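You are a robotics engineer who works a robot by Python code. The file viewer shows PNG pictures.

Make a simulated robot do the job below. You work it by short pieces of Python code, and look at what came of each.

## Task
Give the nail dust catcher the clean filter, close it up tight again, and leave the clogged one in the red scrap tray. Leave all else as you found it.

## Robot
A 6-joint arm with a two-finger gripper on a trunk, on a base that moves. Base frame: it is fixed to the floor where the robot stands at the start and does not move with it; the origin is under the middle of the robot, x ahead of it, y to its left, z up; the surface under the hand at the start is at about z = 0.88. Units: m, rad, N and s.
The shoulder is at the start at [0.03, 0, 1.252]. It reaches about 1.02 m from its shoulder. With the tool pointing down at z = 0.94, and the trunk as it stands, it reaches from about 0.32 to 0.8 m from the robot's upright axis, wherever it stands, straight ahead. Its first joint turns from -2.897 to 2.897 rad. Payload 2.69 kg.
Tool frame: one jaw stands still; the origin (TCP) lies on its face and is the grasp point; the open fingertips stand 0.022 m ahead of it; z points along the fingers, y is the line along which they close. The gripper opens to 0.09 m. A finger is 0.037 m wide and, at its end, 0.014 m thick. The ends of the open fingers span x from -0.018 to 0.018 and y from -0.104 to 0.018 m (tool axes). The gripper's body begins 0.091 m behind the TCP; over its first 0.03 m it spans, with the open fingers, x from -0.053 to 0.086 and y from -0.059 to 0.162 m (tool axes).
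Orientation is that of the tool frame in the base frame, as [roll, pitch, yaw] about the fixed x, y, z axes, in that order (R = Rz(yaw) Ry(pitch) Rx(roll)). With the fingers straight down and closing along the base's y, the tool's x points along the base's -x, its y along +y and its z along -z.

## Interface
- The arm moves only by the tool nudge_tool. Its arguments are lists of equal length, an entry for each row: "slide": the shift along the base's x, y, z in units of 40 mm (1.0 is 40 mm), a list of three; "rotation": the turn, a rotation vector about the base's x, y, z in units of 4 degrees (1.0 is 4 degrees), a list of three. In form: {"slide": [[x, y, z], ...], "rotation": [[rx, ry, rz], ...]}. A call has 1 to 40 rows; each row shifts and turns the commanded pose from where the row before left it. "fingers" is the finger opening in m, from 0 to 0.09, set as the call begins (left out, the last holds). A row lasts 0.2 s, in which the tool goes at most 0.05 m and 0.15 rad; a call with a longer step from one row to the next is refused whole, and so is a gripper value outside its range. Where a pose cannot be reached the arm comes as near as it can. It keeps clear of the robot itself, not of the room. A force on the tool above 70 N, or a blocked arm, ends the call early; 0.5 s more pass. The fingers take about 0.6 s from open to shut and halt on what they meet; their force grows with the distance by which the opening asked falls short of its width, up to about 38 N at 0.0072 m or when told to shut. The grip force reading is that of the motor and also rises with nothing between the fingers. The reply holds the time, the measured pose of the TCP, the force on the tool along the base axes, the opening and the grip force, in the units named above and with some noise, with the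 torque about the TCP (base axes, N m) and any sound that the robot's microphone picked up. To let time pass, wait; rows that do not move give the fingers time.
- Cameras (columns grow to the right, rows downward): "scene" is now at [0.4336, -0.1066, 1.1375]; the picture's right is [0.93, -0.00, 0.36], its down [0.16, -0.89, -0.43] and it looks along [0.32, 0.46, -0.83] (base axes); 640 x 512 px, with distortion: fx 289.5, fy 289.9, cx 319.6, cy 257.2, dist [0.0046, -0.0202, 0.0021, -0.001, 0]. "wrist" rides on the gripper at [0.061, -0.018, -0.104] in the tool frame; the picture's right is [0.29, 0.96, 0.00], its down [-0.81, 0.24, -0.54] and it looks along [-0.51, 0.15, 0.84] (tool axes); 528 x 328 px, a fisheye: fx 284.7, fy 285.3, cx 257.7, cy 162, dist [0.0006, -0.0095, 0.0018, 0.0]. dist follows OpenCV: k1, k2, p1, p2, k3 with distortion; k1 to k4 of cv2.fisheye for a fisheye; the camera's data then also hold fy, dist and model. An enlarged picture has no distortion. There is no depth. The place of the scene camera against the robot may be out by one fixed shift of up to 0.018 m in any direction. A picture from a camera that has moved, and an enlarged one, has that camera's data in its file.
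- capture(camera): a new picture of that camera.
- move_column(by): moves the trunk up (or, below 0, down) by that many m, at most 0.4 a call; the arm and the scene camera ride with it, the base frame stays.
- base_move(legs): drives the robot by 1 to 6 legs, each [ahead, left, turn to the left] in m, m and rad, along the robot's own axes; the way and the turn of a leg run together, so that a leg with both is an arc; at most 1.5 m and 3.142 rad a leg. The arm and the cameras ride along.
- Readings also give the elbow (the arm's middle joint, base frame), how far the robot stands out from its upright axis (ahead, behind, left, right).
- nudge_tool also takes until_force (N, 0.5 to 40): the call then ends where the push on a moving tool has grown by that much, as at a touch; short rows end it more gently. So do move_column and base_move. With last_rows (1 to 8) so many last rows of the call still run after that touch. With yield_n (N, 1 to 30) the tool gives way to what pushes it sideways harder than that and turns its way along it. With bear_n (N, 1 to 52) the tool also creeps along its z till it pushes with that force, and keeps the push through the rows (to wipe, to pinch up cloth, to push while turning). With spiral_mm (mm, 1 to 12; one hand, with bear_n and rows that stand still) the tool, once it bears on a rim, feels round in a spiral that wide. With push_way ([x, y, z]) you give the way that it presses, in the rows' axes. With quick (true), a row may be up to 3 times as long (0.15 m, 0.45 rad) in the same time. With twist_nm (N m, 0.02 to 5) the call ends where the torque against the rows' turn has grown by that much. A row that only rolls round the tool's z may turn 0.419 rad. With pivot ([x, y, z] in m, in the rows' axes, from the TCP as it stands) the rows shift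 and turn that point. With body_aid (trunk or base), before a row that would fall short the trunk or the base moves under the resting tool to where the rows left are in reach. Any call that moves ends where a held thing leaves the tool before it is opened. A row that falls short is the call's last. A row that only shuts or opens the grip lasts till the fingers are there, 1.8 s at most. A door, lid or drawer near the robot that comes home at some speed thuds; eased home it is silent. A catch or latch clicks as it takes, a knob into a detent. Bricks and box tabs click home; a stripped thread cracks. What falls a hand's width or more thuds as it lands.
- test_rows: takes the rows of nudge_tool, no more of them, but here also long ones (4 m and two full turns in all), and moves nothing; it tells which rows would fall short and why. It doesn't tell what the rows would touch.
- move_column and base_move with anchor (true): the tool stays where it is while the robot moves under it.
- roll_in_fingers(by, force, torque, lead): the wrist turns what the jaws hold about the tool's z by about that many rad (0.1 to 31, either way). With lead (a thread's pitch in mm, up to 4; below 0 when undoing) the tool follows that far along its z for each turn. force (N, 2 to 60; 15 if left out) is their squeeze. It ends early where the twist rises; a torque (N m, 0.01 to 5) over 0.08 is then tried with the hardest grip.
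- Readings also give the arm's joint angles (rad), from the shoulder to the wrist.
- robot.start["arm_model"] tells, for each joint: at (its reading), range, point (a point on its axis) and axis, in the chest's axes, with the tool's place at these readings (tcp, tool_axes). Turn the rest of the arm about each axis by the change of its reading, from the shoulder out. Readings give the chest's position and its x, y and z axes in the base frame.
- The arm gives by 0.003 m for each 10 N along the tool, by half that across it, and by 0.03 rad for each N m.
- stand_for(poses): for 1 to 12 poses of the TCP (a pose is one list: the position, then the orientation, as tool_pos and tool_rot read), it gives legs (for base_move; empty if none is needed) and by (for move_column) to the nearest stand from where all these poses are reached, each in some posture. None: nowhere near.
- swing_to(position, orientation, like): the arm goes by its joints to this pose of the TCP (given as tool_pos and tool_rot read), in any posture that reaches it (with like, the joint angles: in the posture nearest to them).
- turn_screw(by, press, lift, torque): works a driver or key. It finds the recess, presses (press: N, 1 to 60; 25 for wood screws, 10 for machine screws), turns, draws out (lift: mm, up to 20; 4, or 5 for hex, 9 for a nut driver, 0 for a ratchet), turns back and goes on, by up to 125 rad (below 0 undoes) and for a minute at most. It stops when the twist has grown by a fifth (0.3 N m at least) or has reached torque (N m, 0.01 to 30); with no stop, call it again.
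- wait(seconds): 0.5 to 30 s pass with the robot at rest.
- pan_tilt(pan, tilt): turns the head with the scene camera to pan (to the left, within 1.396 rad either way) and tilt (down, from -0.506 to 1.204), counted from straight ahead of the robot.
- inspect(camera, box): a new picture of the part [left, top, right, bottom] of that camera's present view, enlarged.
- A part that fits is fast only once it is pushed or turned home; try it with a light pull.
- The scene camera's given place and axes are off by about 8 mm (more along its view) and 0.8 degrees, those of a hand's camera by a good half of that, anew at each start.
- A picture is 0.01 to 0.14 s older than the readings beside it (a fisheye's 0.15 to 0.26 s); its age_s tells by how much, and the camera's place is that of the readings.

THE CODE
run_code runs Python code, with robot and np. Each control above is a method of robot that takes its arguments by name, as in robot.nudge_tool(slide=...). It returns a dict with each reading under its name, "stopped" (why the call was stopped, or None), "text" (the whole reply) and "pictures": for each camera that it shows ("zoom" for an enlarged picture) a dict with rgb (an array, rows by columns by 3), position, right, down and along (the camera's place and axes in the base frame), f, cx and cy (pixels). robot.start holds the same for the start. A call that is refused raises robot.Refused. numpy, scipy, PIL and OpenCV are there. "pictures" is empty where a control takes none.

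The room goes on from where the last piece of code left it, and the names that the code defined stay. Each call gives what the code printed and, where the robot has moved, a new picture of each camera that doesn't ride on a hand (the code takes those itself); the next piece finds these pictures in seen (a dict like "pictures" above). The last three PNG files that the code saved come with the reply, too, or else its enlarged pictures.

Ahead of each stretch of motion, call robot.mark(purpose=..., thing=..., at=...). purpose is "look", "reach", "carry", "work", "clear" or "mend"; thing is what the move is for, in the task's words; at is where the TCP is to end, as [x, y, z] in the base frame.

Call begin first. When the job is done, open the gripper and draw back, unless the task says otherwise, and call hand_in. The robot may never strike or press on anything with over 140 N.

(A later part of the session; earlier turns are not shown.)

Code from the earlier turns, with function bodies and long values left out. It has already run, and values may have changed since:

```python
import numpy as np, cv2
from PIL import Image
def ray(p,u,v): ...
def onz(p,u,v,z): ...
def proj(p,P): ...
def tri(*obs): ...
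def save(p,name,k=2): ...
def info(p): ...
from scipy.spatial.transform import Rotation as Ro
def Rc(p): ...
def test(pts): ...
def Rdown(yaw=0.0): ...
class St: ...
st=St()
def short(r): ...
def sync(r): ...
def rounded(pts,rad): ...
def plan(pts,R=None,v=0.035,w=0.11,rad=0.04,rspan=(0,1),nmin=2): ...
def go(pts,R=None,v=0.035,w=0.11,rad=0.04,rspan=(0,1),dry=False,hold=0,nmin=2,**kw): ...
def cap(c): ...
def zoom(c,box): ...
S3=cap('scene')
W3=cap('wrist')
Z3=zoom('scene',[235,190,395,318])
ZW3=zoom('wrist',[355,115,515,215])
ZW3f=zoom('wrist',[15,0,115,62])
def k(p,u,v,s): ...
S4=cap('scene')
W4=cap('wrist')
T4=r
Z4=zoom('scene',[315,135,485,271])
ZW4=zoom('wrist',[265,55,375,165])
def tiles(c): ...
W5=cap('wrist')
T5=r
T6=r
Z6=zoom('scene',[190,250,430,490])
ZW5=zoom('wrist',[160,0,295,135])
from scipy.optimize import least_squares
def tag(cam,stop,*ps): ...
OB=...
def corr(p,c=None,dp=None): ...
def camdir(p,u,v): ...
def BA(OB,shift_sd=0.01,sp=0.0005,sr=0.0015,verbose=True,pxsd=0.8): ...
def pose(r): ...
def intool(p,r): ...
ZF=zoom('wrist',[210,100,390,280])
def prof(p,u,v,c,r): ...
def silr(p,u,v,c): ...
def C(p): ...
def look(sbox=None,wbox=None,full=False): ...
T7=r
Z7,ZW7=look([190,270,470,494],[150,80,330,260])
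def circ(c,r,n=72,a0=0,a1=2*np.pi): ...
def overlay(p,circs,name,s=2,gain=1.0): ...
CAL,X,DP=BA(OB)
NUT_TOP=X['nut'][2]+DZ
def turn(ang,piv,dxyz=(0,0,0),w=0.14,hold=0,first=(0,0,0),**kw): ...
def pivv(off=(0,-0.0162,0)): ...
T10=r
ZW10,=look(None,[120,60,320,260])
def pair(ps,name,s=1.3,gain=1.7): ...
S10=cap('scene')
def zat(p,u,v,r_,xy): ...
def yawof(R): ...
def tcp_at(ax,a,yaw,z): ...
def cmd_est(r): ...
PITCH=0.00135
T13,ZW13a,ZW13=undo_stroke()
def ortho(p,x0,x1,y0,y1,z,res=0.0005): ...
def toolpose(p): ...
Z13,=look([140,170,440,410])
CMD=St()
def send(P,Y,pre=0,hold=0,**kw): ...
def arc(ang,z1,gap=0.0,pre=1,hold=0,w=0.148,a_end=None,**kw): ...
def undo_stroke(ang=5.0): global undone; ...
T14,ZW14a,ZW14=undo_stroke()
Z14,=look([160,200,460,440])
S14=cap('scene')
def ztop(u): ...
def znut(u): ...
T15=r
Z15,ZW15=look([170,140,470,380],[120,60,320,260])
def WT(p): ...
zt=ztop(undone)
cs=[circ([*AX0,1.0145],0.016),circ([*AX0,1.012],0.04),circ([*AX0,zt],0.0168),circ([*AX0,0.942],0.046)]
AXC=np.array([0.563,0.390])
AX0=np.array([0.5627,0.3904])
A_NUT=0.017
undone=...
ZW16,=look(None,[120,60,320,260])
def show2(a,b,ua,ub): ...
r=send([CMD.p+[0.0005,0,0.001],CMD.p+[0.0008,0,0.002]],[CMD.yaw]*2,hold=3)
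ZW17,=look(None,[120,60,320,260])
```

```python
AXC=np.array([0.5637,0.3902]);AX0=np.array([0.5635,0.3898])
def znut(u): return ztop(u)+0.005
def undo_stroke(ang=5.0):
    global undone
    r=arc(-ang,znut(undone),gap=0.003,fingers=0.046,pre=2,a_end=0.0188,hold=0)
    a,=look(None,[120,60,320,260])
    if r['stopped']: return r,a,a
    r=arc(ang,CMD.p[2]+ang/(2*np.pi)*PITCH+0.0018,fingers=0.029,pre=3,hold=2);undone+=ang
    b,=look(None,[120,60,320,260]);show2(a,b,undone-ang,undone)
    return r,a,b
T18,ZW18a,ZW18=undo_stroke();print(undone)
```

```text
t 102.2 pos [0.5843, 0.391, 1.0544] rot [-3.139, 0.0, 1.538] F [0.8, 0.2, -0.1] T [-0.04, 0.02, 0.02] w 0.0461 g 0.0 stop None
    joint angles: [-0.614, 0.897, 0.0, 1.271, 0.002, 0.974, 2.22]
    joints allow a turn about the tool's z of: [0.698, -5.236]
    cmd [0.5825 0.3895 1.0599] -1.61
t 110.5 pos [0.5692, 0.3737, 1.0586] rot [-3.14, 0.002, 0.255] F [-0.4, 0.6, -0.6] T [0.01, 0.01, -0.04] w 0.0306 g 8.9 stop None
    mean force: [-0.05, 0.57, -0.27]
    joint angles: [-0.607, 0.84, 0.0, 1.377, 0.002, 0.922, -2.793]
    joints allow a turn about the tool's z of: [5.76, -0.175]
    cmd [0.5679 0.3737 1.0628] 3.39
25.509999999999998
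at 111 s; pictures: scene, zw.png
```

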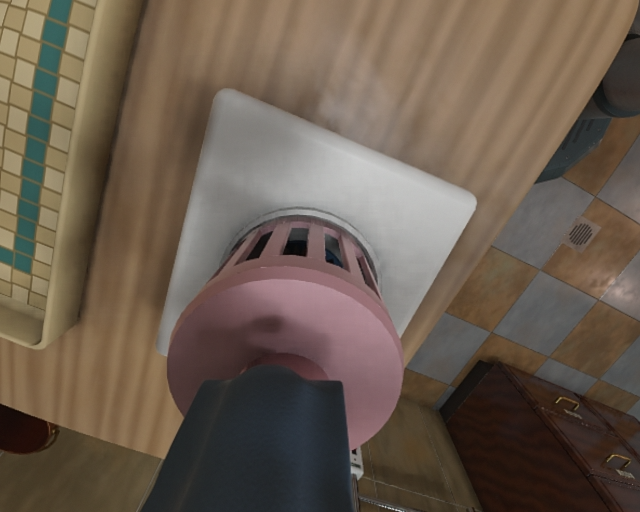

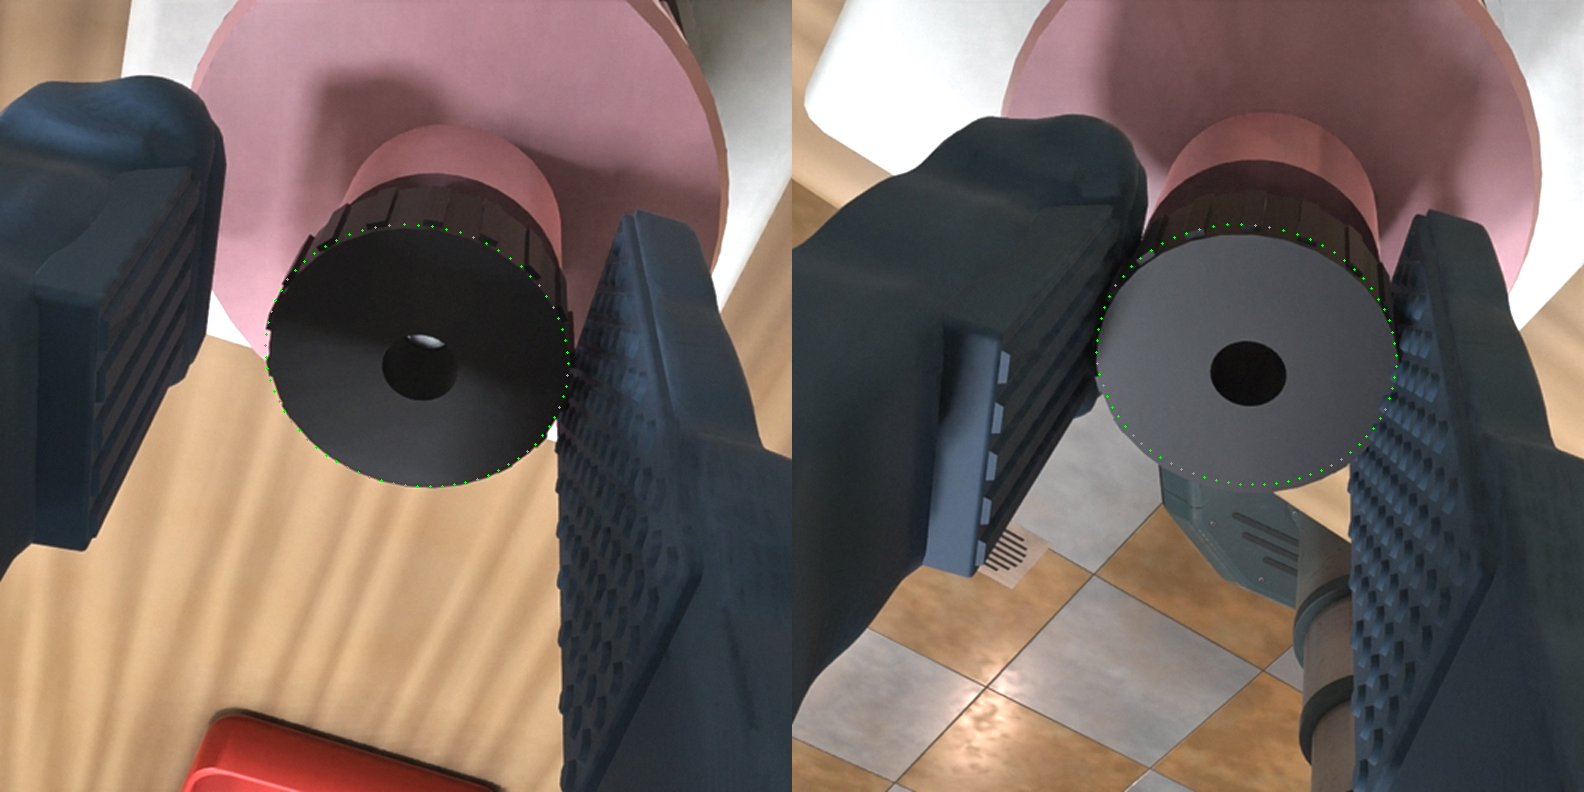

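```python
def meas(r,p=None):
    p=p or cap('wrist');o,R=toolpose(p);y=yawof(Ro.from_euler('xyz',r['tool_rot']))
    y+=2*np.pi*np.round((CMD.yaw-y)/(2*np.pi))
    return (o+np.array(r['tool_pos']))/2,y
def resync(r,p=None): CMD.p,CMD.yaw=meas(r,p)
resync(T18,ZW18);print(CMD.p,CMD.yaw);NUT_OFF=(CMD.p.copy(),CMD.yaw)
def mv(pts,yaw=None,v=0.035,w=0.13,rad=0.04,rspan=(0,1),nmin=2,pre=0,hold=0,dry=False,**kw):
    pts=np.atleast_2d(np.array(pts,float));yaw=CMD.yaw if yaw is None else yaw
    keep=st.p;st.p=CMD.p.copy()
    d,dr,_=plan(pts,[0,0,yaw-CMD.yaw],v,w,rad,rspan,nmin);st.p=keep
    if dry:
        print(len(d),robot.test_rows(slide=(d/0.04).tolist(),rotation=(dr/np.radians(4)).tolist())['text']);return
    r=send(CMD.p+np.cumsum(d,0),CMD.yaw+np.cumsum(dr[:,2]),pre,hold,**kw)
    if r['stopped']: resync(r);print('    resync',CMD.p,CMD.yaw)
    return r
robot.mark(purpose='carry',thing='nut of the nail dust catcher',at=[0.47,0.19,0.905])
r=mv([CMD.p+[0,0,0.012]],v=0.003,fingers=0.026,pre=2,until_force=5);T19=r
Z19,ZW19=look([140,200,440,440],[120,60,320,260]);pair([ZW18,ZW19],'zw.png',1.5)
```

```text
[0.5688 0.3746 1.0581] 3.396589468282044
t 113.0 pos [0.5681, 0.3743, 1.0707] rot [-3.14, 0.002, 0.255] F [0.6, -0.2, 0.3] T [-0.01, 0.01, 0.03] w 0.0305 g 24.8 stop None
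    joint angles: [-0.607, 0.824, 0.0, 1.374, 0.002, 0.942, -2.791]
    joints allow a turn about the tool's z of: [5.76, -0.175]
    cmd [0.5688 0.3746 1.0701] 3.397
at 113 s; pictures: scene, z.png, zw.png
```

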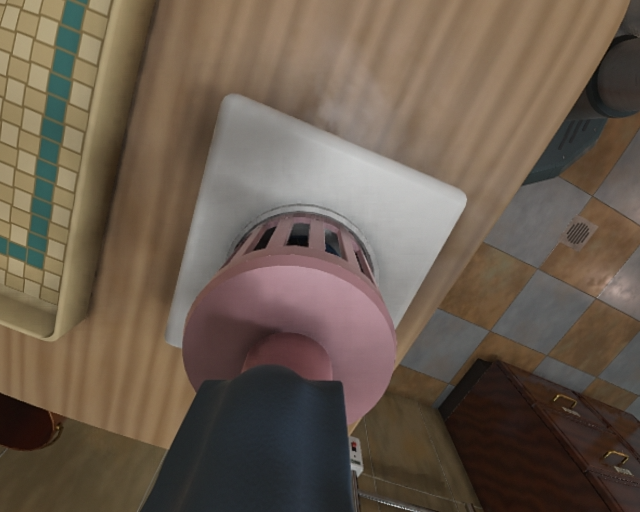

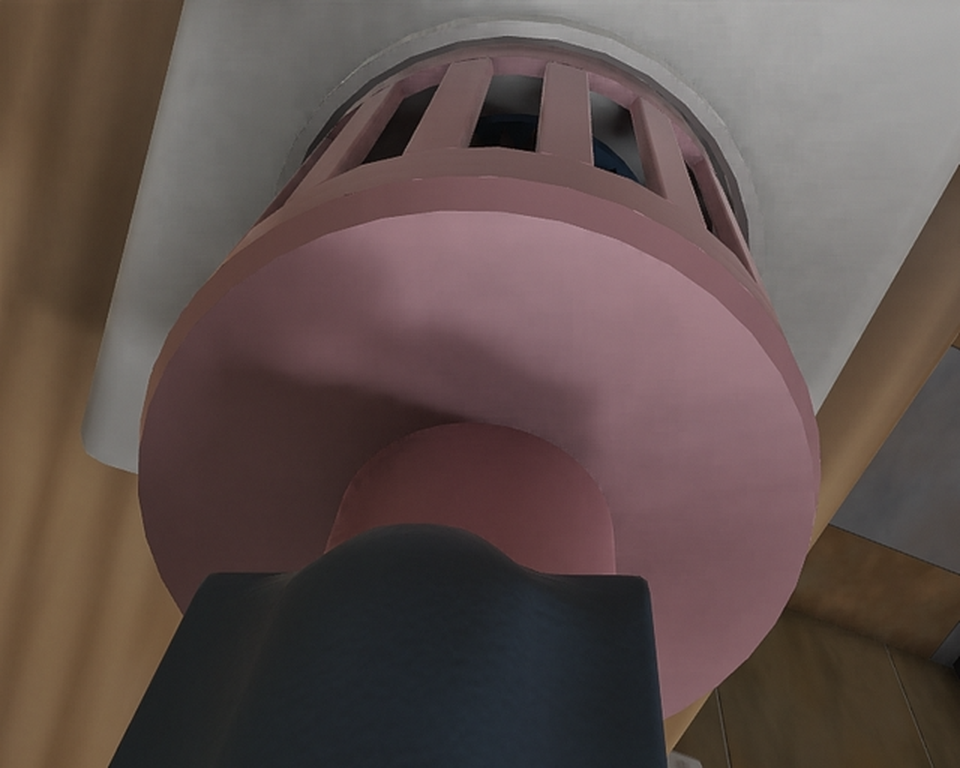

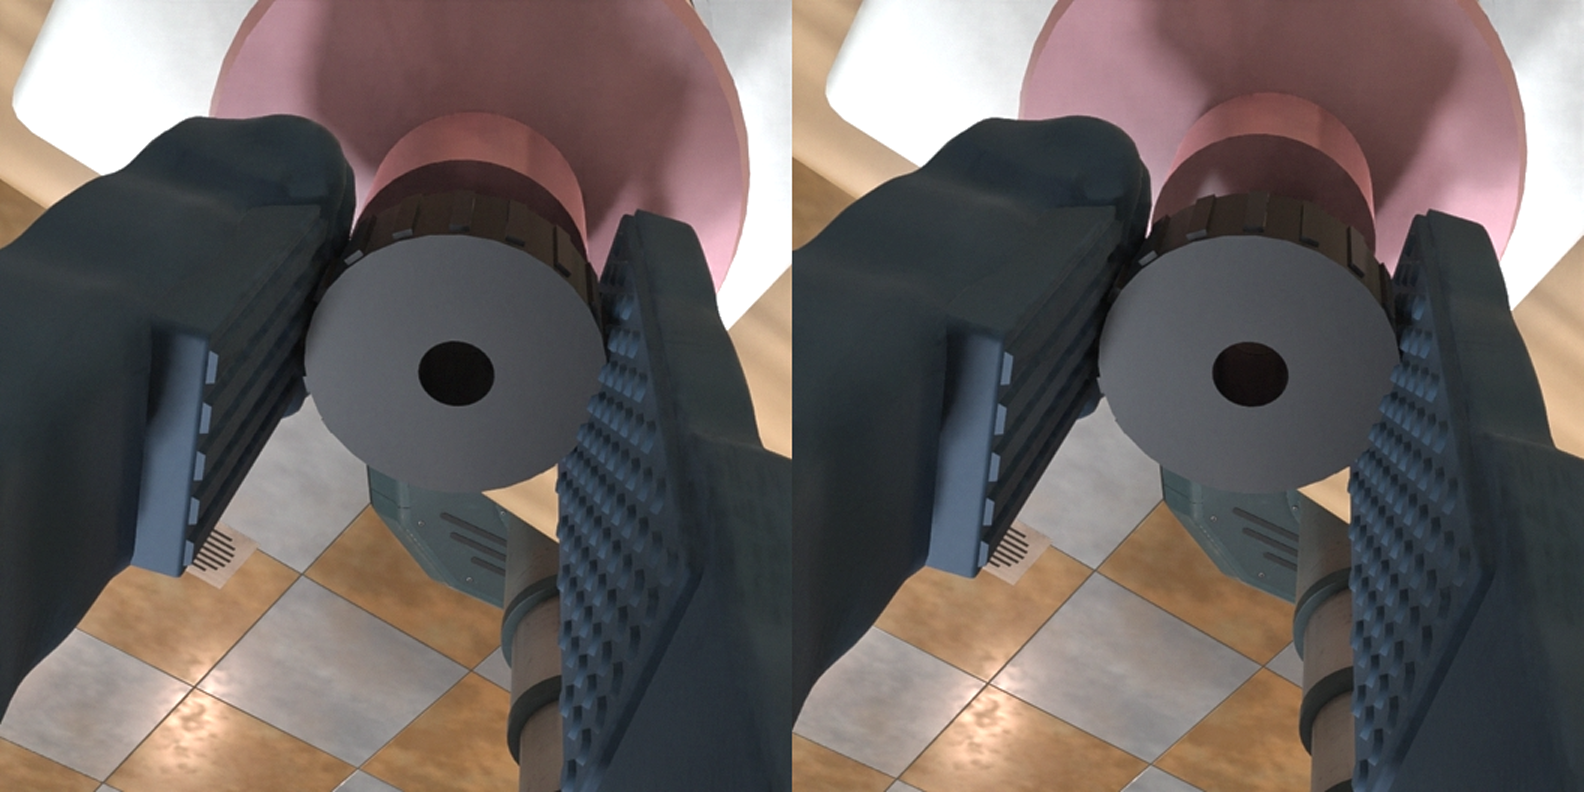

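```python
robot.mark(purpose='carry',thing='nut of the nail dust catcher',at=[0.468,0.215,0.905])
r=mv([[0.566,0.368,1.095],[0.475,0.23,1.06],[0.468,0.215,0.918]],np.pi/2,rad=[0.02,0.07],rspan=(0.05,0.9));T20=r
Z20,ZW20,W20=look([180,250,500,506],[120,60,320,260],True);S20=cap('scene');tag('s',20,S20)
r=mv([[0.468,0.215,0.898]],v=0.002,until_force=2.5,hold=0);T21=r
ZW21,=look(None,[120,60,320,260])
```

```text
t 117.3 pos [0.4666, 0.2165, 0.9183] rot [3.14, 0.004, -1.572] F [0.5, 0.1, -1.0] T [0.01, 0.01, -0.02] w 0.0305 g 24.6 stop None
    joint angles: [-0.457, 0.822, 0.0, 1.988, 0.009, 0.328, -1.121]
    joints allow a turn about the tool's z of: [4.014, -1.92]
    cmd [0.468 0.215 0.918] 1.571
t 120.3 pos [0.4678, 0.2147, 0.9017] rot [3.14, 0.004, -1.572] F [-0.2, 0.4, 1.9] T [-0.03, -0.03, 0.0] w 0.0305 g 24.5 stop stopped in row 13: the force on the tool changed by as much as was asked; the commanded pose now lies on the row's line, as far along as the tool got
    joint angles: [-0.456, 0.859, 0.0, 1.974, 0.012, 0.305, -1.126]
    joints allow a turn about the tool's z of: [4.014, -1.92]
    stopped in row 13: the force on the tool changed by as much as was asked; the commanded pose now lies on the row's line, as far along as the tool got
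    cmd [0.468 0.215 0.898] 1.571
    resync [0.4683 0.2151 0.9017] 1.5695990241925506
at 120 s; pictures: scene, z.png, w.png, zw.png
```

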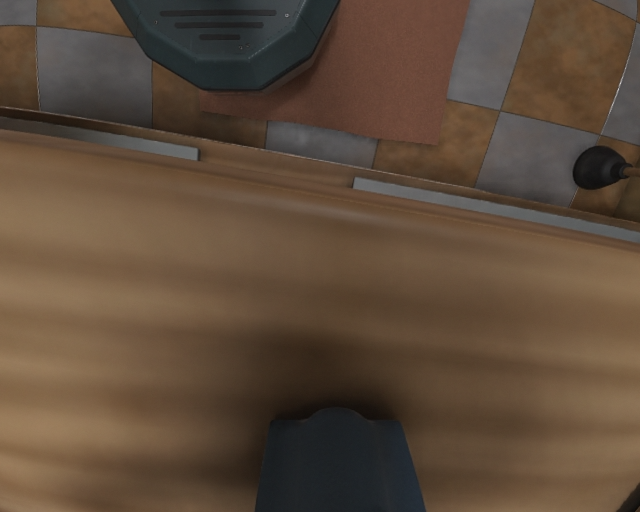

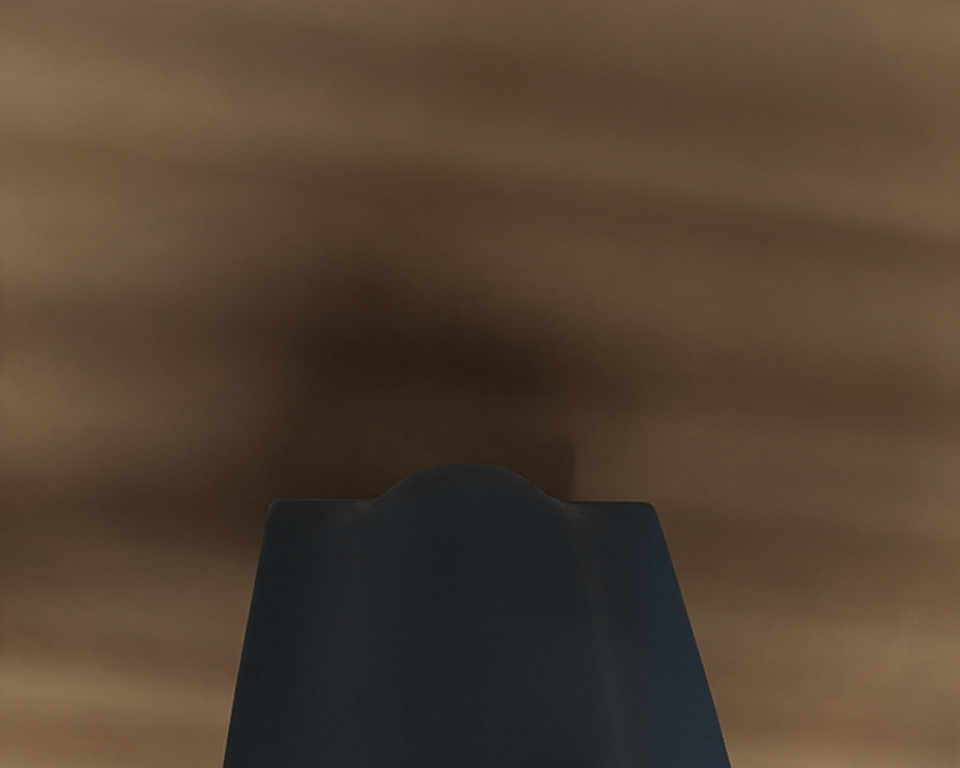

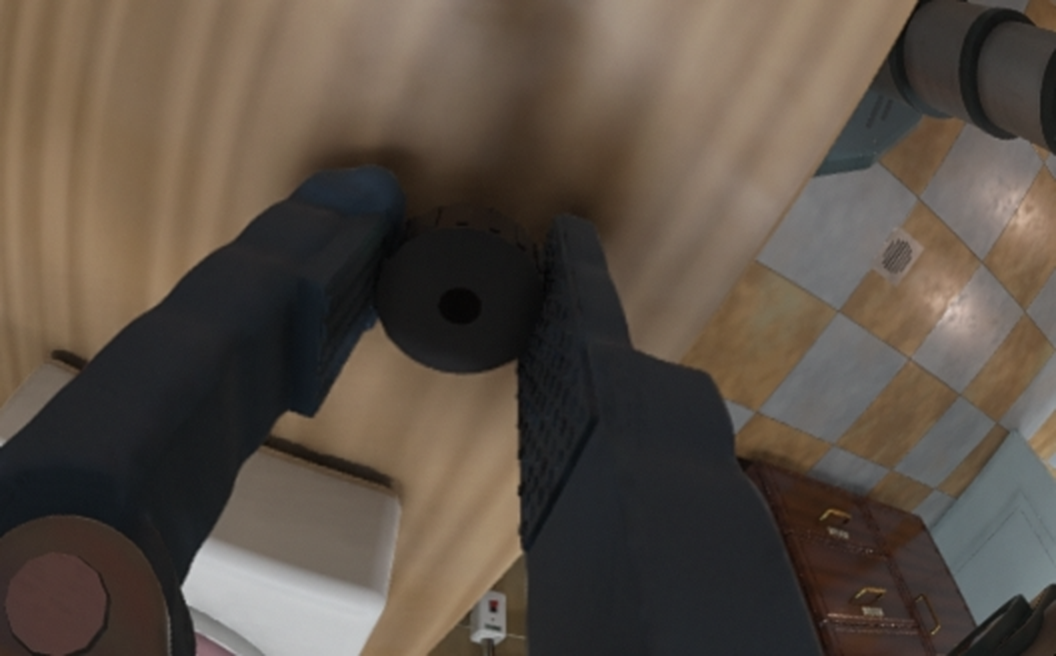

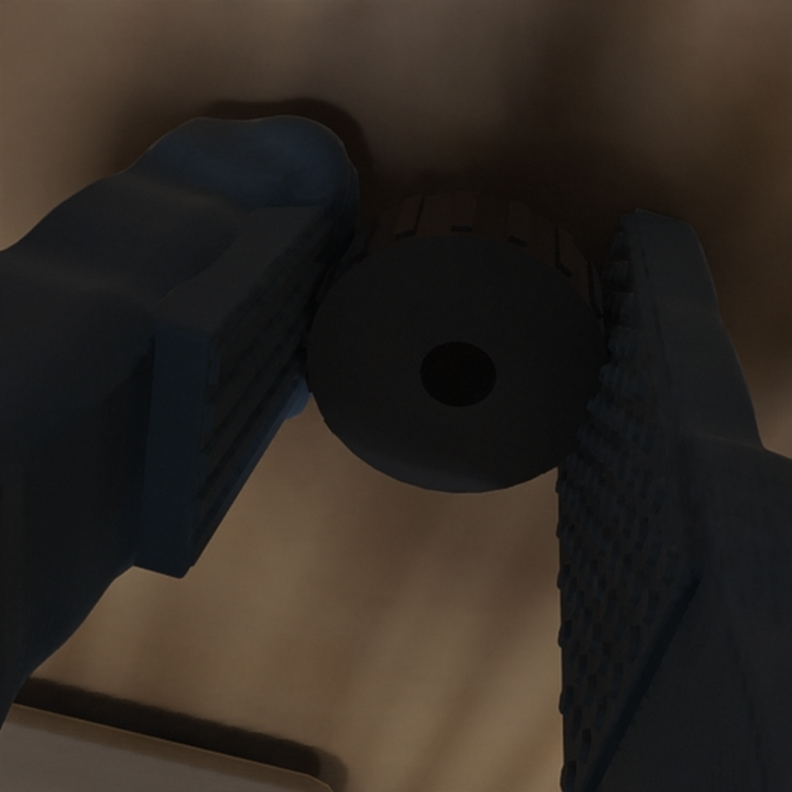

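```python
TABLE=0.880
robot.mark(purpose='clear',thing='nut of the nail dust catcher',at=[0.465,0.215,0.94])
r=mv([[0.4655,0.215,0.903],[0.465,0.215,0.94]],np.pi/2,v=0.015,rad=0.002,fingers=0.045,pre=3);T22=r
Z22,ZW22=look([200,300,440,492],[140,20,320,200])
pair([ZW22],'n.png',1.5)
robot.mark(purpose='reach',thing='cover of the nail dust catcher',at=[0.542,0.39,1.09])
r=mv([[0.47,0.225,1.10],[0.542,0.39,1.095]],np.pi/2,rad=0.08,hold=1);T23=r
Z23,ZW23=look([190,250,450,458],[150,20,310,180])
```

```text
t 122.7 pos [0.4646, 0.2139, 0.9404] rot [3.14, 0.004, -1.572] F [1.2, 1.0, -0.7] T [0.0, -0.04, 0.03] w 0.0458 g 0.0 stop None
    joint angles: [-0.457, 0.768, 0.0, 2.009, 0.009, 0.361, -1.121]
    joints allow a turn about the tool's z of: [4.014, -1.92]
    cmd [0.465 0.215 0.94 ] 1.571
t 125.2 pos [0.5432, 0.3905, 1.0933] rot [3.139, -0.001, -1.572] F [0.9, -0.6, 0.1] T [-0.02, 0.01, 0.0] w 0.0458 g 0.0 stop None
    joint angles: [-0.651, 0.766, 0.0, 1.412, 0.003, 0.962, -0.918]
    joints allow a turn about the tool's z of: [3.84, -2.094]
    cmd [0.542 0.39  1.095] 1.571
at 125 s; pictures: scene, n.png, z.png, zw.png
```

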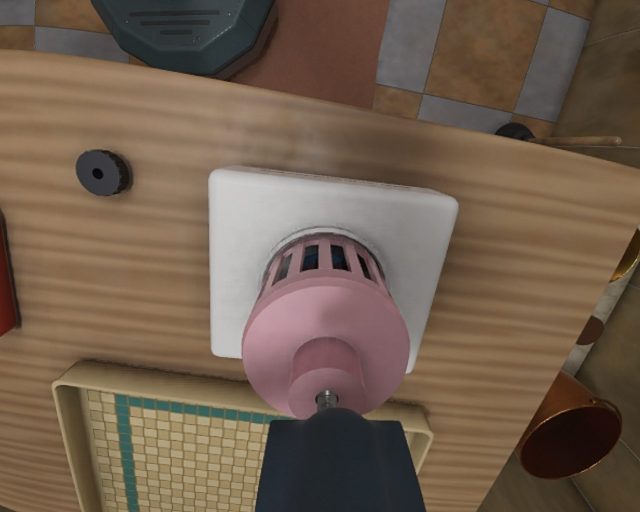

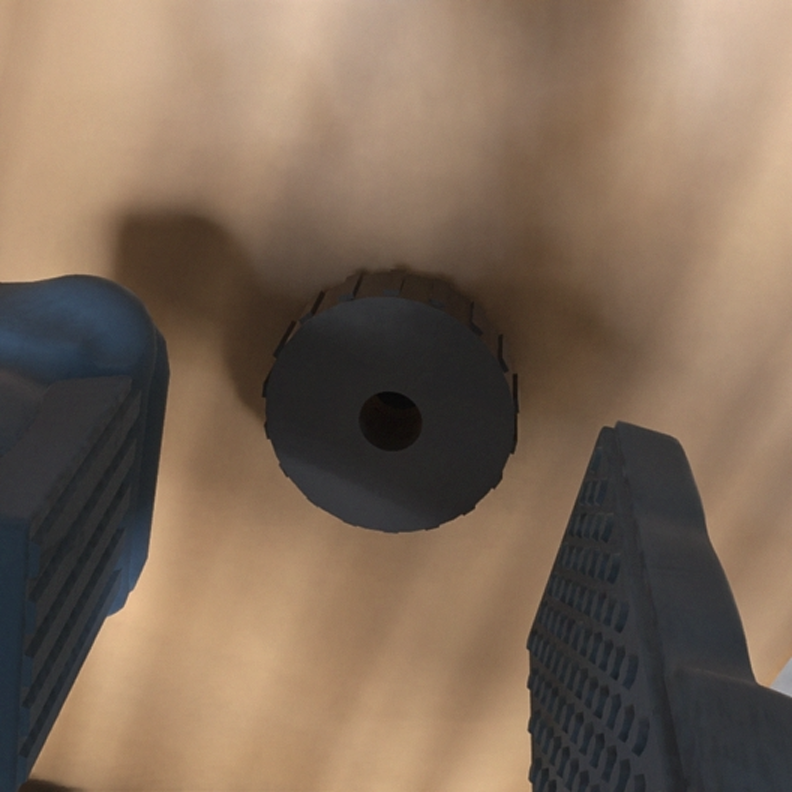

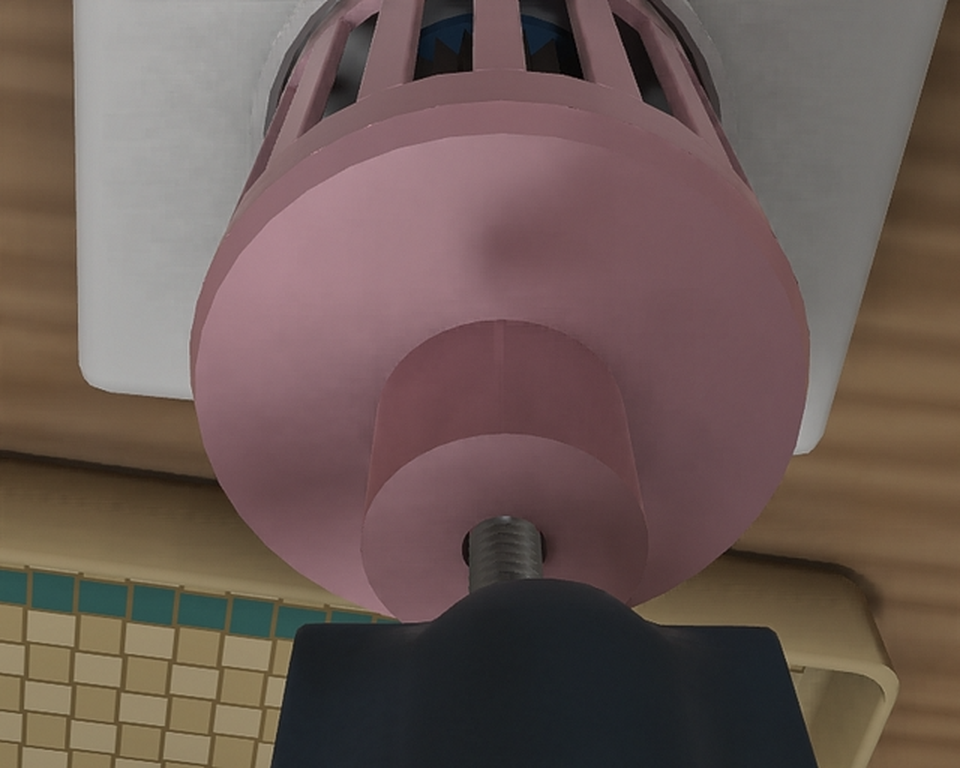

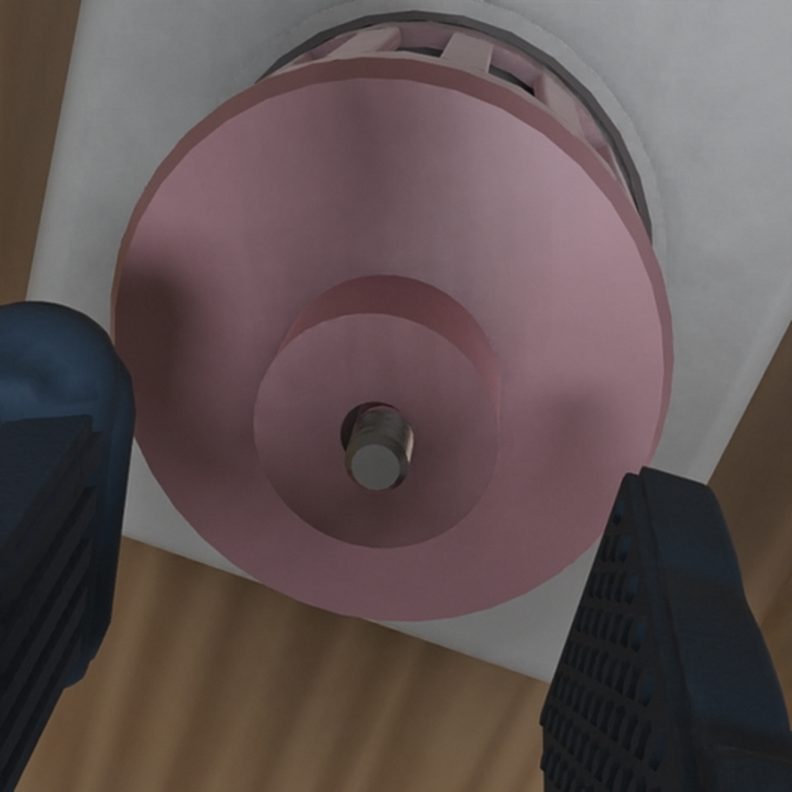

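```python
w=C(ZW23);sc=C(Z23)
print('neck top',tri(k(w,376,435,1.5),k(sc,505,549,1.5)))
print('stud top',[onz(*k(w,375,467,1.5),z) for z in (1.045,1.047)])
print('nut',onz(*k(C(ZW22),391,421,1.5),0.8945),[np.linalg.norm(onz(*k(C(ZW22),391,421,1.5),0.8945)-onz(*k(C(ZW22),*uv,1.5),0.8945)) for uv in [(267,410),(513,420),(393,532),(385,296)]])
print(meas(T23,ZW23),toolpose(ZW23)[0])
def fitcirc(obs,c0,r0,fixr=True,fixz=False):
    def res(x):
        c=np.array([x[0],x[1],c0[2] if fixz else x[2]]);rr=r0 if fixr else x[3]
        return np.r_[[np.linalg.norm(onz(p,u,v,c[2])-c)-rr for p,u,v in obs],1e-4*(x[2]-c0[2]),1e-4*(x[3]-r0)]
    so=least_squares(res,np.r_[c0,r0],x_scale=0.001);return so.x,np.abs(so.fun).max()
ob=[k(w,*uv,1.5) for uv in [(254,425),(498,440),(380,548),(370,313),(283,347),(470,355)]]+[k(sc,*uv,1.5) for uv in [(503,433),(362,550),(648,552),(400,466),(610,468)]]
print('neck top fit',fitcirc(ob,[0.564,0.39,1.035],0.016,False))
ob=[k(w,*uv,1.5) for uv in [(385,275),(320,297),(460,303)]]+[k(sc,*uv,1.5) for uv in [(502,319),(410,353),(595,354)]]
print('neck foot fit',fitcirc(ob,[0.564,0.39,1.015],0.016,True))
```

```text
neck top (array([0.5652, 0.3928, 1.0345]), [0.001958441243959266, 0.0019584412439592968])
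stud top [array([0.5648, 0.3949, 1.045 ]), array([0.5648, 0.3941, 1.047 ])]
nut [0.4865 0.2152 0.8945] [np.float64(0.016619025125290718), np.float64(0.016521101660134593), np.float64(0.016796570639387012), np.float64(0.016736270419558056)]
(array([0.5425, 0.391 , 1.0939]), np.float64(1.5695900609308264)) [0.5418 0.3914 1.0946]
neck top fit (array([0.5649, 0.3929, 1.0345, 0.016 ]), np.float64(0.0021766415626186843))
neck foot fit (array([0.5635, 0.3933, 1.0157, 0.016 ]), np.float64(0.002122496637772465))
at 125 s; pictures: none, as the robot has not moved
```

```python
LS=[(Z6,ZW5,T6),(Z7,ZW7,T7),(S10,ZW10,T10),(Z13,ZW13,T13),(Z14,ZW14,T14),(Z15,ZW15,T15),(Z19,ZW19,T19),(Z20,ZW20,T20),(Z22,ZW22,T22),(Z23,ZW23,T23)]
ps=[];Rs=[]
for a_,b_,r_ in LS:
    o,R=toolpose(b_);ps.append(R.inv().apply(a_['position']-o));Rs.append((R.inv()*Ro.from_matrix(Rc(a_))).as_matrix())
    print(ps[-1],intool(a_,r_)['position'],intool(b_,r_)['position'])
RS=Ro.from_matrix(Rs).mean();PS=np.mean(ps,0);print((Ro.from_matrix(Rs)*RS.inv()).as_rotvec())
print(onz(*k(w,376,435,1.5),1.0345),onz(*k(sc,505,549,1.5),1.0345))
# does the finger stay put in the wrist pictures?
def camd(p,u,v): return camdir(*k(p,u,v,1.5))
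print(camd(ZW23,643,467),camd(ZW22,619,422),camd(ZW21,636,209),camd(ZW7,576,131),camdir(*k(ZW4,140,546,2)),camdir(*k(ZW5,917,870,2)))
print(camd(Z23,298,626),camd(Z20,272,501),camd(Z7,276,507),camdir(*k(Z6,470,720,2)))
```

```text
[ 0.0003  0.072  -0.043 ] [ 0.0007  0.072  -0.0433] [ 0.0612 -0.0178 -0.1038]
[ 0.0006  0.0713 -0.0442] [-0.0004  0.0722 -0.0437] [ 0.06   -0.0168 -0.1029]
[ 0.0002  0.073  -0.0431] [-0.0001  0.0722 -0.0437] [ 0.0607 -0.0183 -0.1041]
[ 0.0006  0.0722 -0.0436] [ 0.0001  0.0712 -0.0431] [ 0.0605 -0.0185 -0.103 ]
[ 0.0013  0.0711 -0.0425] [ 0.0003  0.0717 -0.0439] [ 0.06   -0.0172 -0.1047]
[-0.0002  0.0728 -0.0442] [-0.0004  0.0717 -0.0425] [ 0.0609 -0.0188 -0.1016]
[-0.0006  0.072  -0.0433] [ 0.0005  0.0718 -0.0429] [ 0.0619 -0.018  -0.103 ]
[ 0.0004  0.0712 -0.0434] [ 0.0009  0.0713 -0.0428] [ 0.0615 -0.0175 -0.1029]
[-0.0004  0.0718 -0.0441] [-0.0004  0.0718 -0.0431] [ 0.061  -0.0176 -0.1025]
[ 0.0006  0.0715 -0.0433] [-0.0003  0.0729 -0.0446] [ 0.0603 -0.0163 -0.1045]
[[ 0.001   0.0001  0.0011]
 [ 0.0006 -0.0006 -0.0006]
 [-0.0004 -0.0004 -0.0011]
 [-0.0023 -0.     -0.0002]
 [ 0.0013  0.0004  0.0002]
 [ 0.0007  0.0001 -0.0009]
 [-0.0002 -0.0013  0.0008]
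 [-0.0003  0.0009  0.001 ]
 [-0.0009  0.0006 -0.0001]
 [ 0.0004  0.0003 -0.0001]]
[0.5658 0.3948 1.0345] [0.5639 0.391  1.0345]
[ 0.0816 -0.1925  0.9779] [ 0.0828 -0.1917  0.9779] [ 0.0806 -0.1929  0.9779] [ 0.0825 -0.1929  0.9778] [ 0.0816 -0.1926  0.9779] [ 0.0816 -0.1923  0.9779]
[-0.1453  0.4844  0.8627] [-0.1452  0.4839  0.863 ] [-0.1461  0.4827  0.8635] [-0.1476  0.4829  0.8631]
at 125 s; pictures: none, as the robot has not moved
```

```python
r=robot.wait(seconds=0.5);short(r);T24=r
Z24,ZW24=look([190,250,450,458],[150,20,310,180])
print(cv2.phaseCorrelate(ZW23['rgb'][150:400,130:350].mean(2),ZW24['rgb'][150:400,130:350].mean(2)),cv2.phaseCorrelate(Z23['rgb'][:370].mean(2),Z24['rgb'][:370].mean(2)))
print(toolpose(ZW24)[0])
```

```text
t 125.7 pos [0.5431, 0.3903, 1.0932] rot [3.141, 0.001, -1.572] F [0.3, 0.8, 0.1] T [-0.02, -0.04, 0.02] w 0.0458 g 0.1 stop None
    mean force: [0.39, 0.22, 0.02]
    joint angles: [-0.651, 0.764, 0.0, 1.415, 0.003, 0.958, -0.92]
((13.5106577842664, -14.166018553777917), 0.461473068652245) ((-1.2014481092120377, 0.5002402773061192), 0.923129836994693)
[0.5418 0.3912 1.0945]
at 126 s; pictures: scene, z.png, zw.png
```

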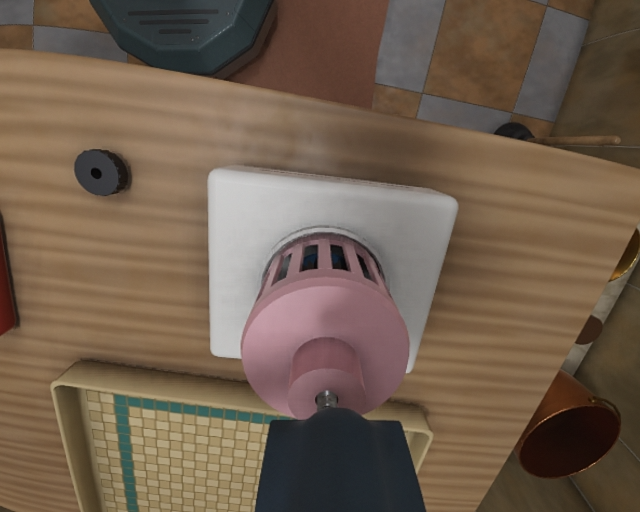

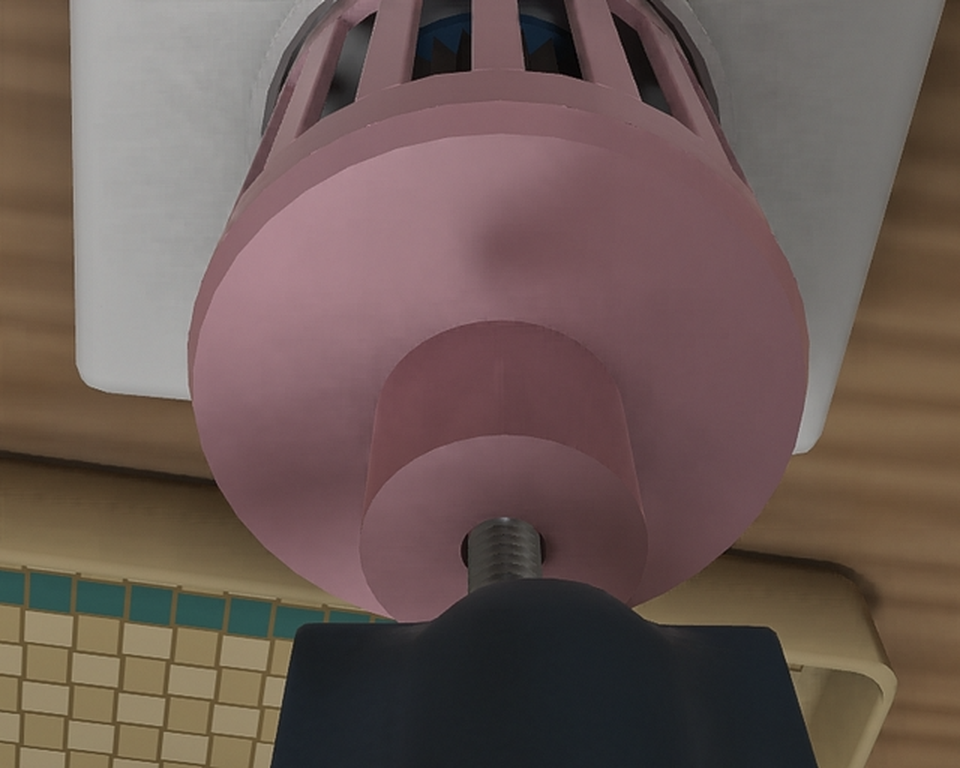

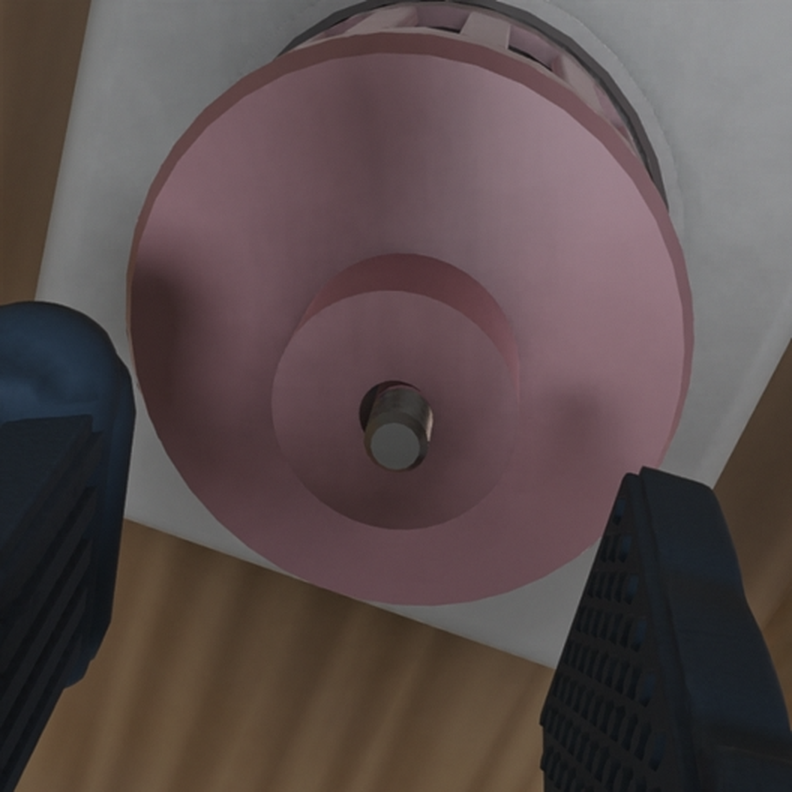

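```python
S24=cap('scene');W24=cap('wrist');tag('s',Z24['stop'],S24);tag('w',Z24['stop'],W24)
ZN24=zoom('scene',[50,130,157,216]);tag('s',Z24['stop'],ZN24);save(ZN24,'a.png',1)
ZA24=zoom('scene',[60,350,167,436]);tag('s',Z24['stop'],ZA24);save(ZA24,'b.png',1)
ZB24=zoom('wrist',[15,25,115,125]);tag('w',Z24['stop'],ZB24);save(ZB24,'c.png',1.5)
```

```text
at 126 s; pictures: a.png, b.png, c.png
```

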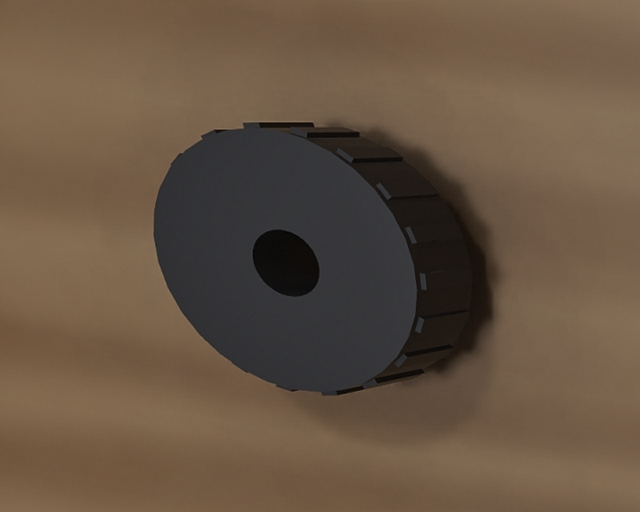

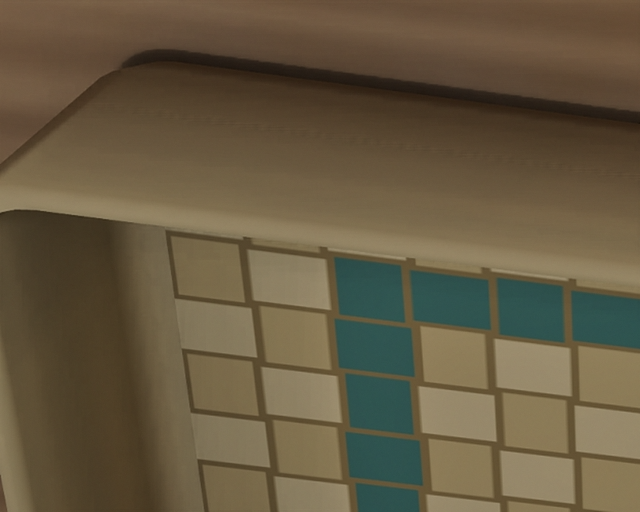

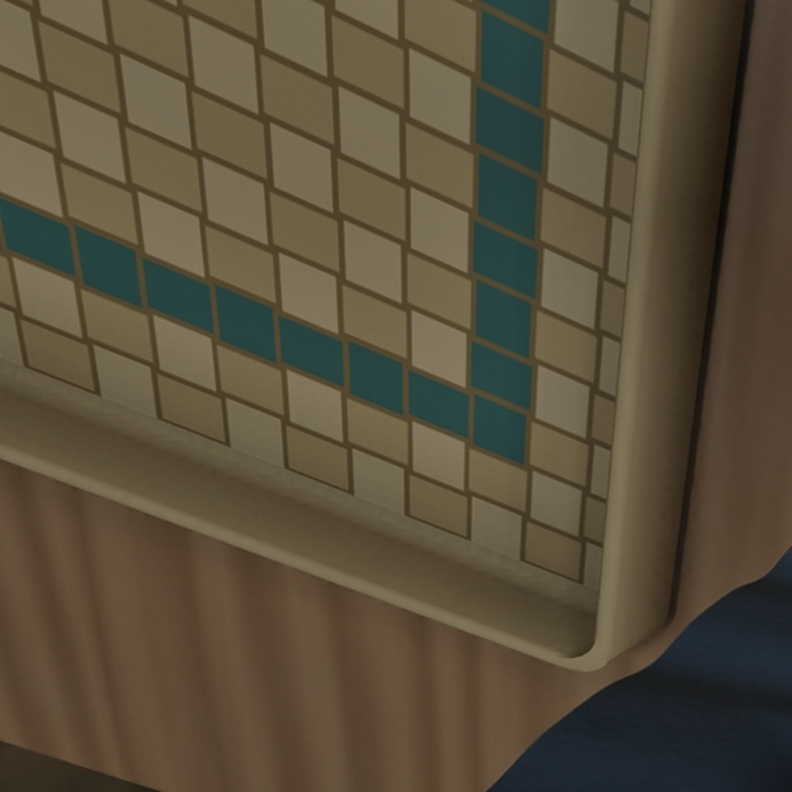

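```python
OB['A'].append((ZA24,334,258));OB['B'].append(k(ZB24,524,461,1.5));OB['B'].append(k(S10,52,508,2));OB['B'].append((S14,231,432)) if False else None
OB['neck']=[k(ZW24,395,414,1.5),k(Z24,503,550,1.5)]
OB['nutT']=[(ZN24,286,263),k(ZW22,391,421,1.5)]
LAG={id(W3):3,id(ZW3):3,id(ZW3f):3,id(W4):4,id(ZW4):4,id(W5):5,id(ZW7):7,id(ZW22):22,id(S3):103,id(Z3):103,id(S4):104,id(Z4):104}
TW={3:([0.109,0.354,0.128],0),4:([0.06,0.22,-0.02],0.45),5:([-0.03,0.0955,-0.057],1.12),7:([0.0015,0,-0.024],0),22:([0,0,0.04],0)};TW[103]=TW[3];TW[104]=TW[4]
TCP={3:[0.5086,0.0807,1.1896],4:T4['tool_pos'],5:T5['tool_pos'],7:T7['tool_pos'],22:T22['tool_pos']};TCP[103]=TCP[3];TCP[104]=TCP[4]
# finger corners: (picture, pixel, tool pose from that picture)
def toolpose_s(p):
    R=Ro.from_matrix(Rc(p))*RS.inv();return np.array(p['position'])-R.apply(PS),R
FO=[(k(Z6,470,720,2),0),(k(Z6,1022,725,2),1),(k(Z24,298,626,1.5),0),(k(Z24,773,629,1.5),1),(k(Z19,210,574,1.5),0),(k(Z19,647,577,1.5),1),(k(Z15,223,636,1.5),0),(k(Z15,688,640,1.5),1),(k(Z14,242,688,1.5),0),(k(Z14,656,690,1.5),1),
    (k(ZF,470,85,2),0),(k(ZF,367,70,2),2),(k(ZF,266,362,2),3),(k(ZF,462,592,2),4),(k(ZF,283,968,2),5)]
def BA2(OB):
    names=list(OB);views={};obs=[];lags=sorted(set(LAG.values()))
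    for i,n in enumerate(names):
        for p,u,v in OB[n]:
            vi=views.setdefault((p['cam'],)+tuple(np.round(p['position'],4)),len(views));l=LAG.get(id(p))
            if l:
                t,yw=TW[l];L=np.linalg.norm(t);t=np.array(t)/L;yw/=L;tw=np.r_[t+np.cross([0,0,yw],p['position']-np.array(TCP[l])),0,0,yw];li=lags.index(l)
            else: tw=np.zeros(6);li=0
            obs.append((i,vi,p['cam']=='s',Ro.from_matrix(Rc(p)).as_matrix(),np.array(p['position']),camdir(p,u,v),max(1.0/p['f'],0.0008),tw,li))
    I,V,Sx,R,O,D,SD,TWv,LI=[np.array(x) for x in zip(*obs)]
    X0=np.array([tri(*[(C(p),u,v) for p,u,v in OB[n]])[0] for n in names]);nv=len(views);nl=len(lags)
    pr=np.r_[[.005]*3,[.009]*3,[.008]*3,[.014]*3,[.01]*3,np.tile([.0006]*3+[.0012]*3,nv)]
    l0=np.array([0.006 if l<100 else 0.001 for l in lags]);ls=np.array([0.006 if l<100 else 0.0015 for l in lags])
    fo=[(p,camdir(p,u,v),j,(toolpose if p['cam']=='w' else toolpose_s)(p)) for (p,u,v),j in FO]
    n0=15+6*nv
    def res(x,raw=False):
        c=x[:15];dp=x[15:n0].reshape(-1,6)[V]-TWv*x[n0:n0+nl][LI,None];f=x[n0+nl:n0+nl+7];X=x[n0+nl+7:].reshape(-1,3)
        t=np.where(Sx[:,None],c[6:9],c[:3]);dR=np.where(Sx[:,None,None],Ro.from_rotvec(c[9:12]).as_matrix(),Ro.from_rotvec(c[3:6]).as_matrix())
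        o=O+np.einsum('nij,nj->ni',R,t)+Sx[:,None]*c[12:15]+dp[:,:3]
        RR=Ro.from_rotvec(dp[:,3:]).as_matrix()@R@dR
        e=X[I]-o;e/=np.linalg.norm(e,axis=1)[:,None]
        e=(e-np.einsum('nij,nj->ni',RR,D))/SD[:,None]
        FP=np.array([[f[0],f[1],f[2]],[-f[0],f[1],f[2]],[f[3],f[4],f[5]],[-f[3],f[4],f[5]],[f[3],f[4],f[6]],[-f[3],f[4],f[6]]]);ef=[]
        for p,d,j,(to,tR) in fo:
            q=corr(p,c);vv=to+tR.apply(FP[j])-q['position'];ef.append((vv/np.linalg.norm(vv)-Rc(q)@d)/0.003)
        if raw: return np.linalg.norm(e,axis=1),np.linalg.norm(ef,axis=1)
        Xn=dict(zip(names,X))
        con=[(f[2]-0.0215)/0.001,(f[5]-0.0215)/0.001,(f[4]-0.0008)/0.001,(Xn['nutT'][2]-0.894)/0.001]+[(Xn[a][2]-Xn[b][2])/0.0005 for a,b in [('A','B'),('A','C'),('A','D'),('m1','m2'),('m1','m3'),('m1','m4')]]+[(Xn['tc'][2]-0.879)/0.002,(Xn['m1'][2]-0.884)/0.002]
        return np.r_[e.ravel(),x[:n0]/pr,(x[n0:n0+nl]-l0)/ls,np.ravel(ef),con]
    sol=least_squares(res,np.r_[CAL,np.zeros(6*nv),l0,[0.016,0.011,0.022,0.015,0.001,0.021,-0.044],X0.ravel()],loss='soft_l1',f_scale=2,x_scale=0.001)
    x=sol.x;sd=np.sqrt(np.diag(np.linalg.inv(sol.jac.T@sol.jac)));e,ef=res(x,True)
    X=x[n0+nl+7:].reshape(-1,3);XS=sd[n0+nl+7:].reshape(-1,3)
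    print('cost',sol.cost,'cal',x[:15],'\nsd',sd[:15],'\nlags',lags,x[n0:n0+nl],'\nfinger',x[n0+nl:n0+nl+7],np.round(ef,1))
    for i,n in enumerate(names): print(n,X[i],XS[i],np.round(e[I==i],1))
    return x[:15],dict(zip(names,X))
CAL2,X2=BA2(OB)
```

```text
cost 35.96340276255872 cal [-0.0053 -0.0021  0.008  -0.0027  0.0051  0.0117 -0.0014  0.0061  0.0175
  0.0044  0.0028 -0.0055 -0.012  -0.0026  0.0028] 
sd [0.0006 0.0006 0.001  0.0025 0.002  0.0017 0.0002 0.0008 0.0013 0.0026
 0.0017 0.0021 0.0002 0.0001 0.0015] 
lags [3, 4, 5, 7, 22, 103, 104] [-0.0031 -0.0004  0.0031  0.003   0.003  -0.      0.0001] 
finger [ 0.016   0.0091  0.0214  0.0149  0.0005  0.0212 -0.0433] [0.7 0.2 0.3 0.3 0.6 0.3 0.5 0.4 0.2 0.  0.4 0.5 0.7 0.3 0.5]
nut [0.5664 0.3891 1.0526] [0.0005 0.0004 0.0011] [0.1 0.6 0.2 0.2 0.2 0.3 0.2]
stud [0.5664 0.389  1.0475] [0.0006 0.0005 0.0014] [0.2 0.3]
tc [0.483  0.6832 0.8783] [0.0011 0.0027 0.0019] [1.  0.4 0.8 1.3 1.  0.9]
A [0.7144 0.1693 0.8878] [0.0013 0.001  0.0015] [1.4 0.5 0.6 0.9 1.2 1.4 4.1 0.3]
B [0.7664 0.4591 0.8876] [0.0014 0.0011 0.0016] [1.5 0.6 0.8 1.1 1.2 1.9 0.8 0.7 1.2]
C [0.9989 0.4195 0.8878] [0.0033 0.0022 0.0016] [0.1 0.3 0.4]
D [0.9486 0.1284 0.8879] [0.0031 0.0018 0.0016] [1.3 0.7 1.6]
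filt [ 0.5307 -0.2078  0.9574] [0.0012 0.0008 0.0019] [0.1 0.6]
m1 [ 0.4811 -0.1296  0.8852] [0.0008 0.0008 0.0014] [0.3 0.2 0.3 0.5 0.4]
m2 [ 0.4615 -0.2682  0.8852] [0.001  0.001  0.0015] [0.3 0.6 0.7]
m3 [ 0.5799 -0.2855  0.8852] [0.0014 0.0011 0.0015] [0.2 0.3 0.3]
m4 [ 0.6    -0.1463  0.8853] [0.0014 0.0009 0.0015] [0.6 0.4 0.7]
neck [0.5655 0.3902 1.0355] [0.0008 0.0005 0.0011] [0.2 0.1]
nutT [0.4871 0.2138 0.8937] [0.0007 0.0012 0.0009] [0.2 0.2]
at 126 s; pictures: none, as the robot has not moved
```

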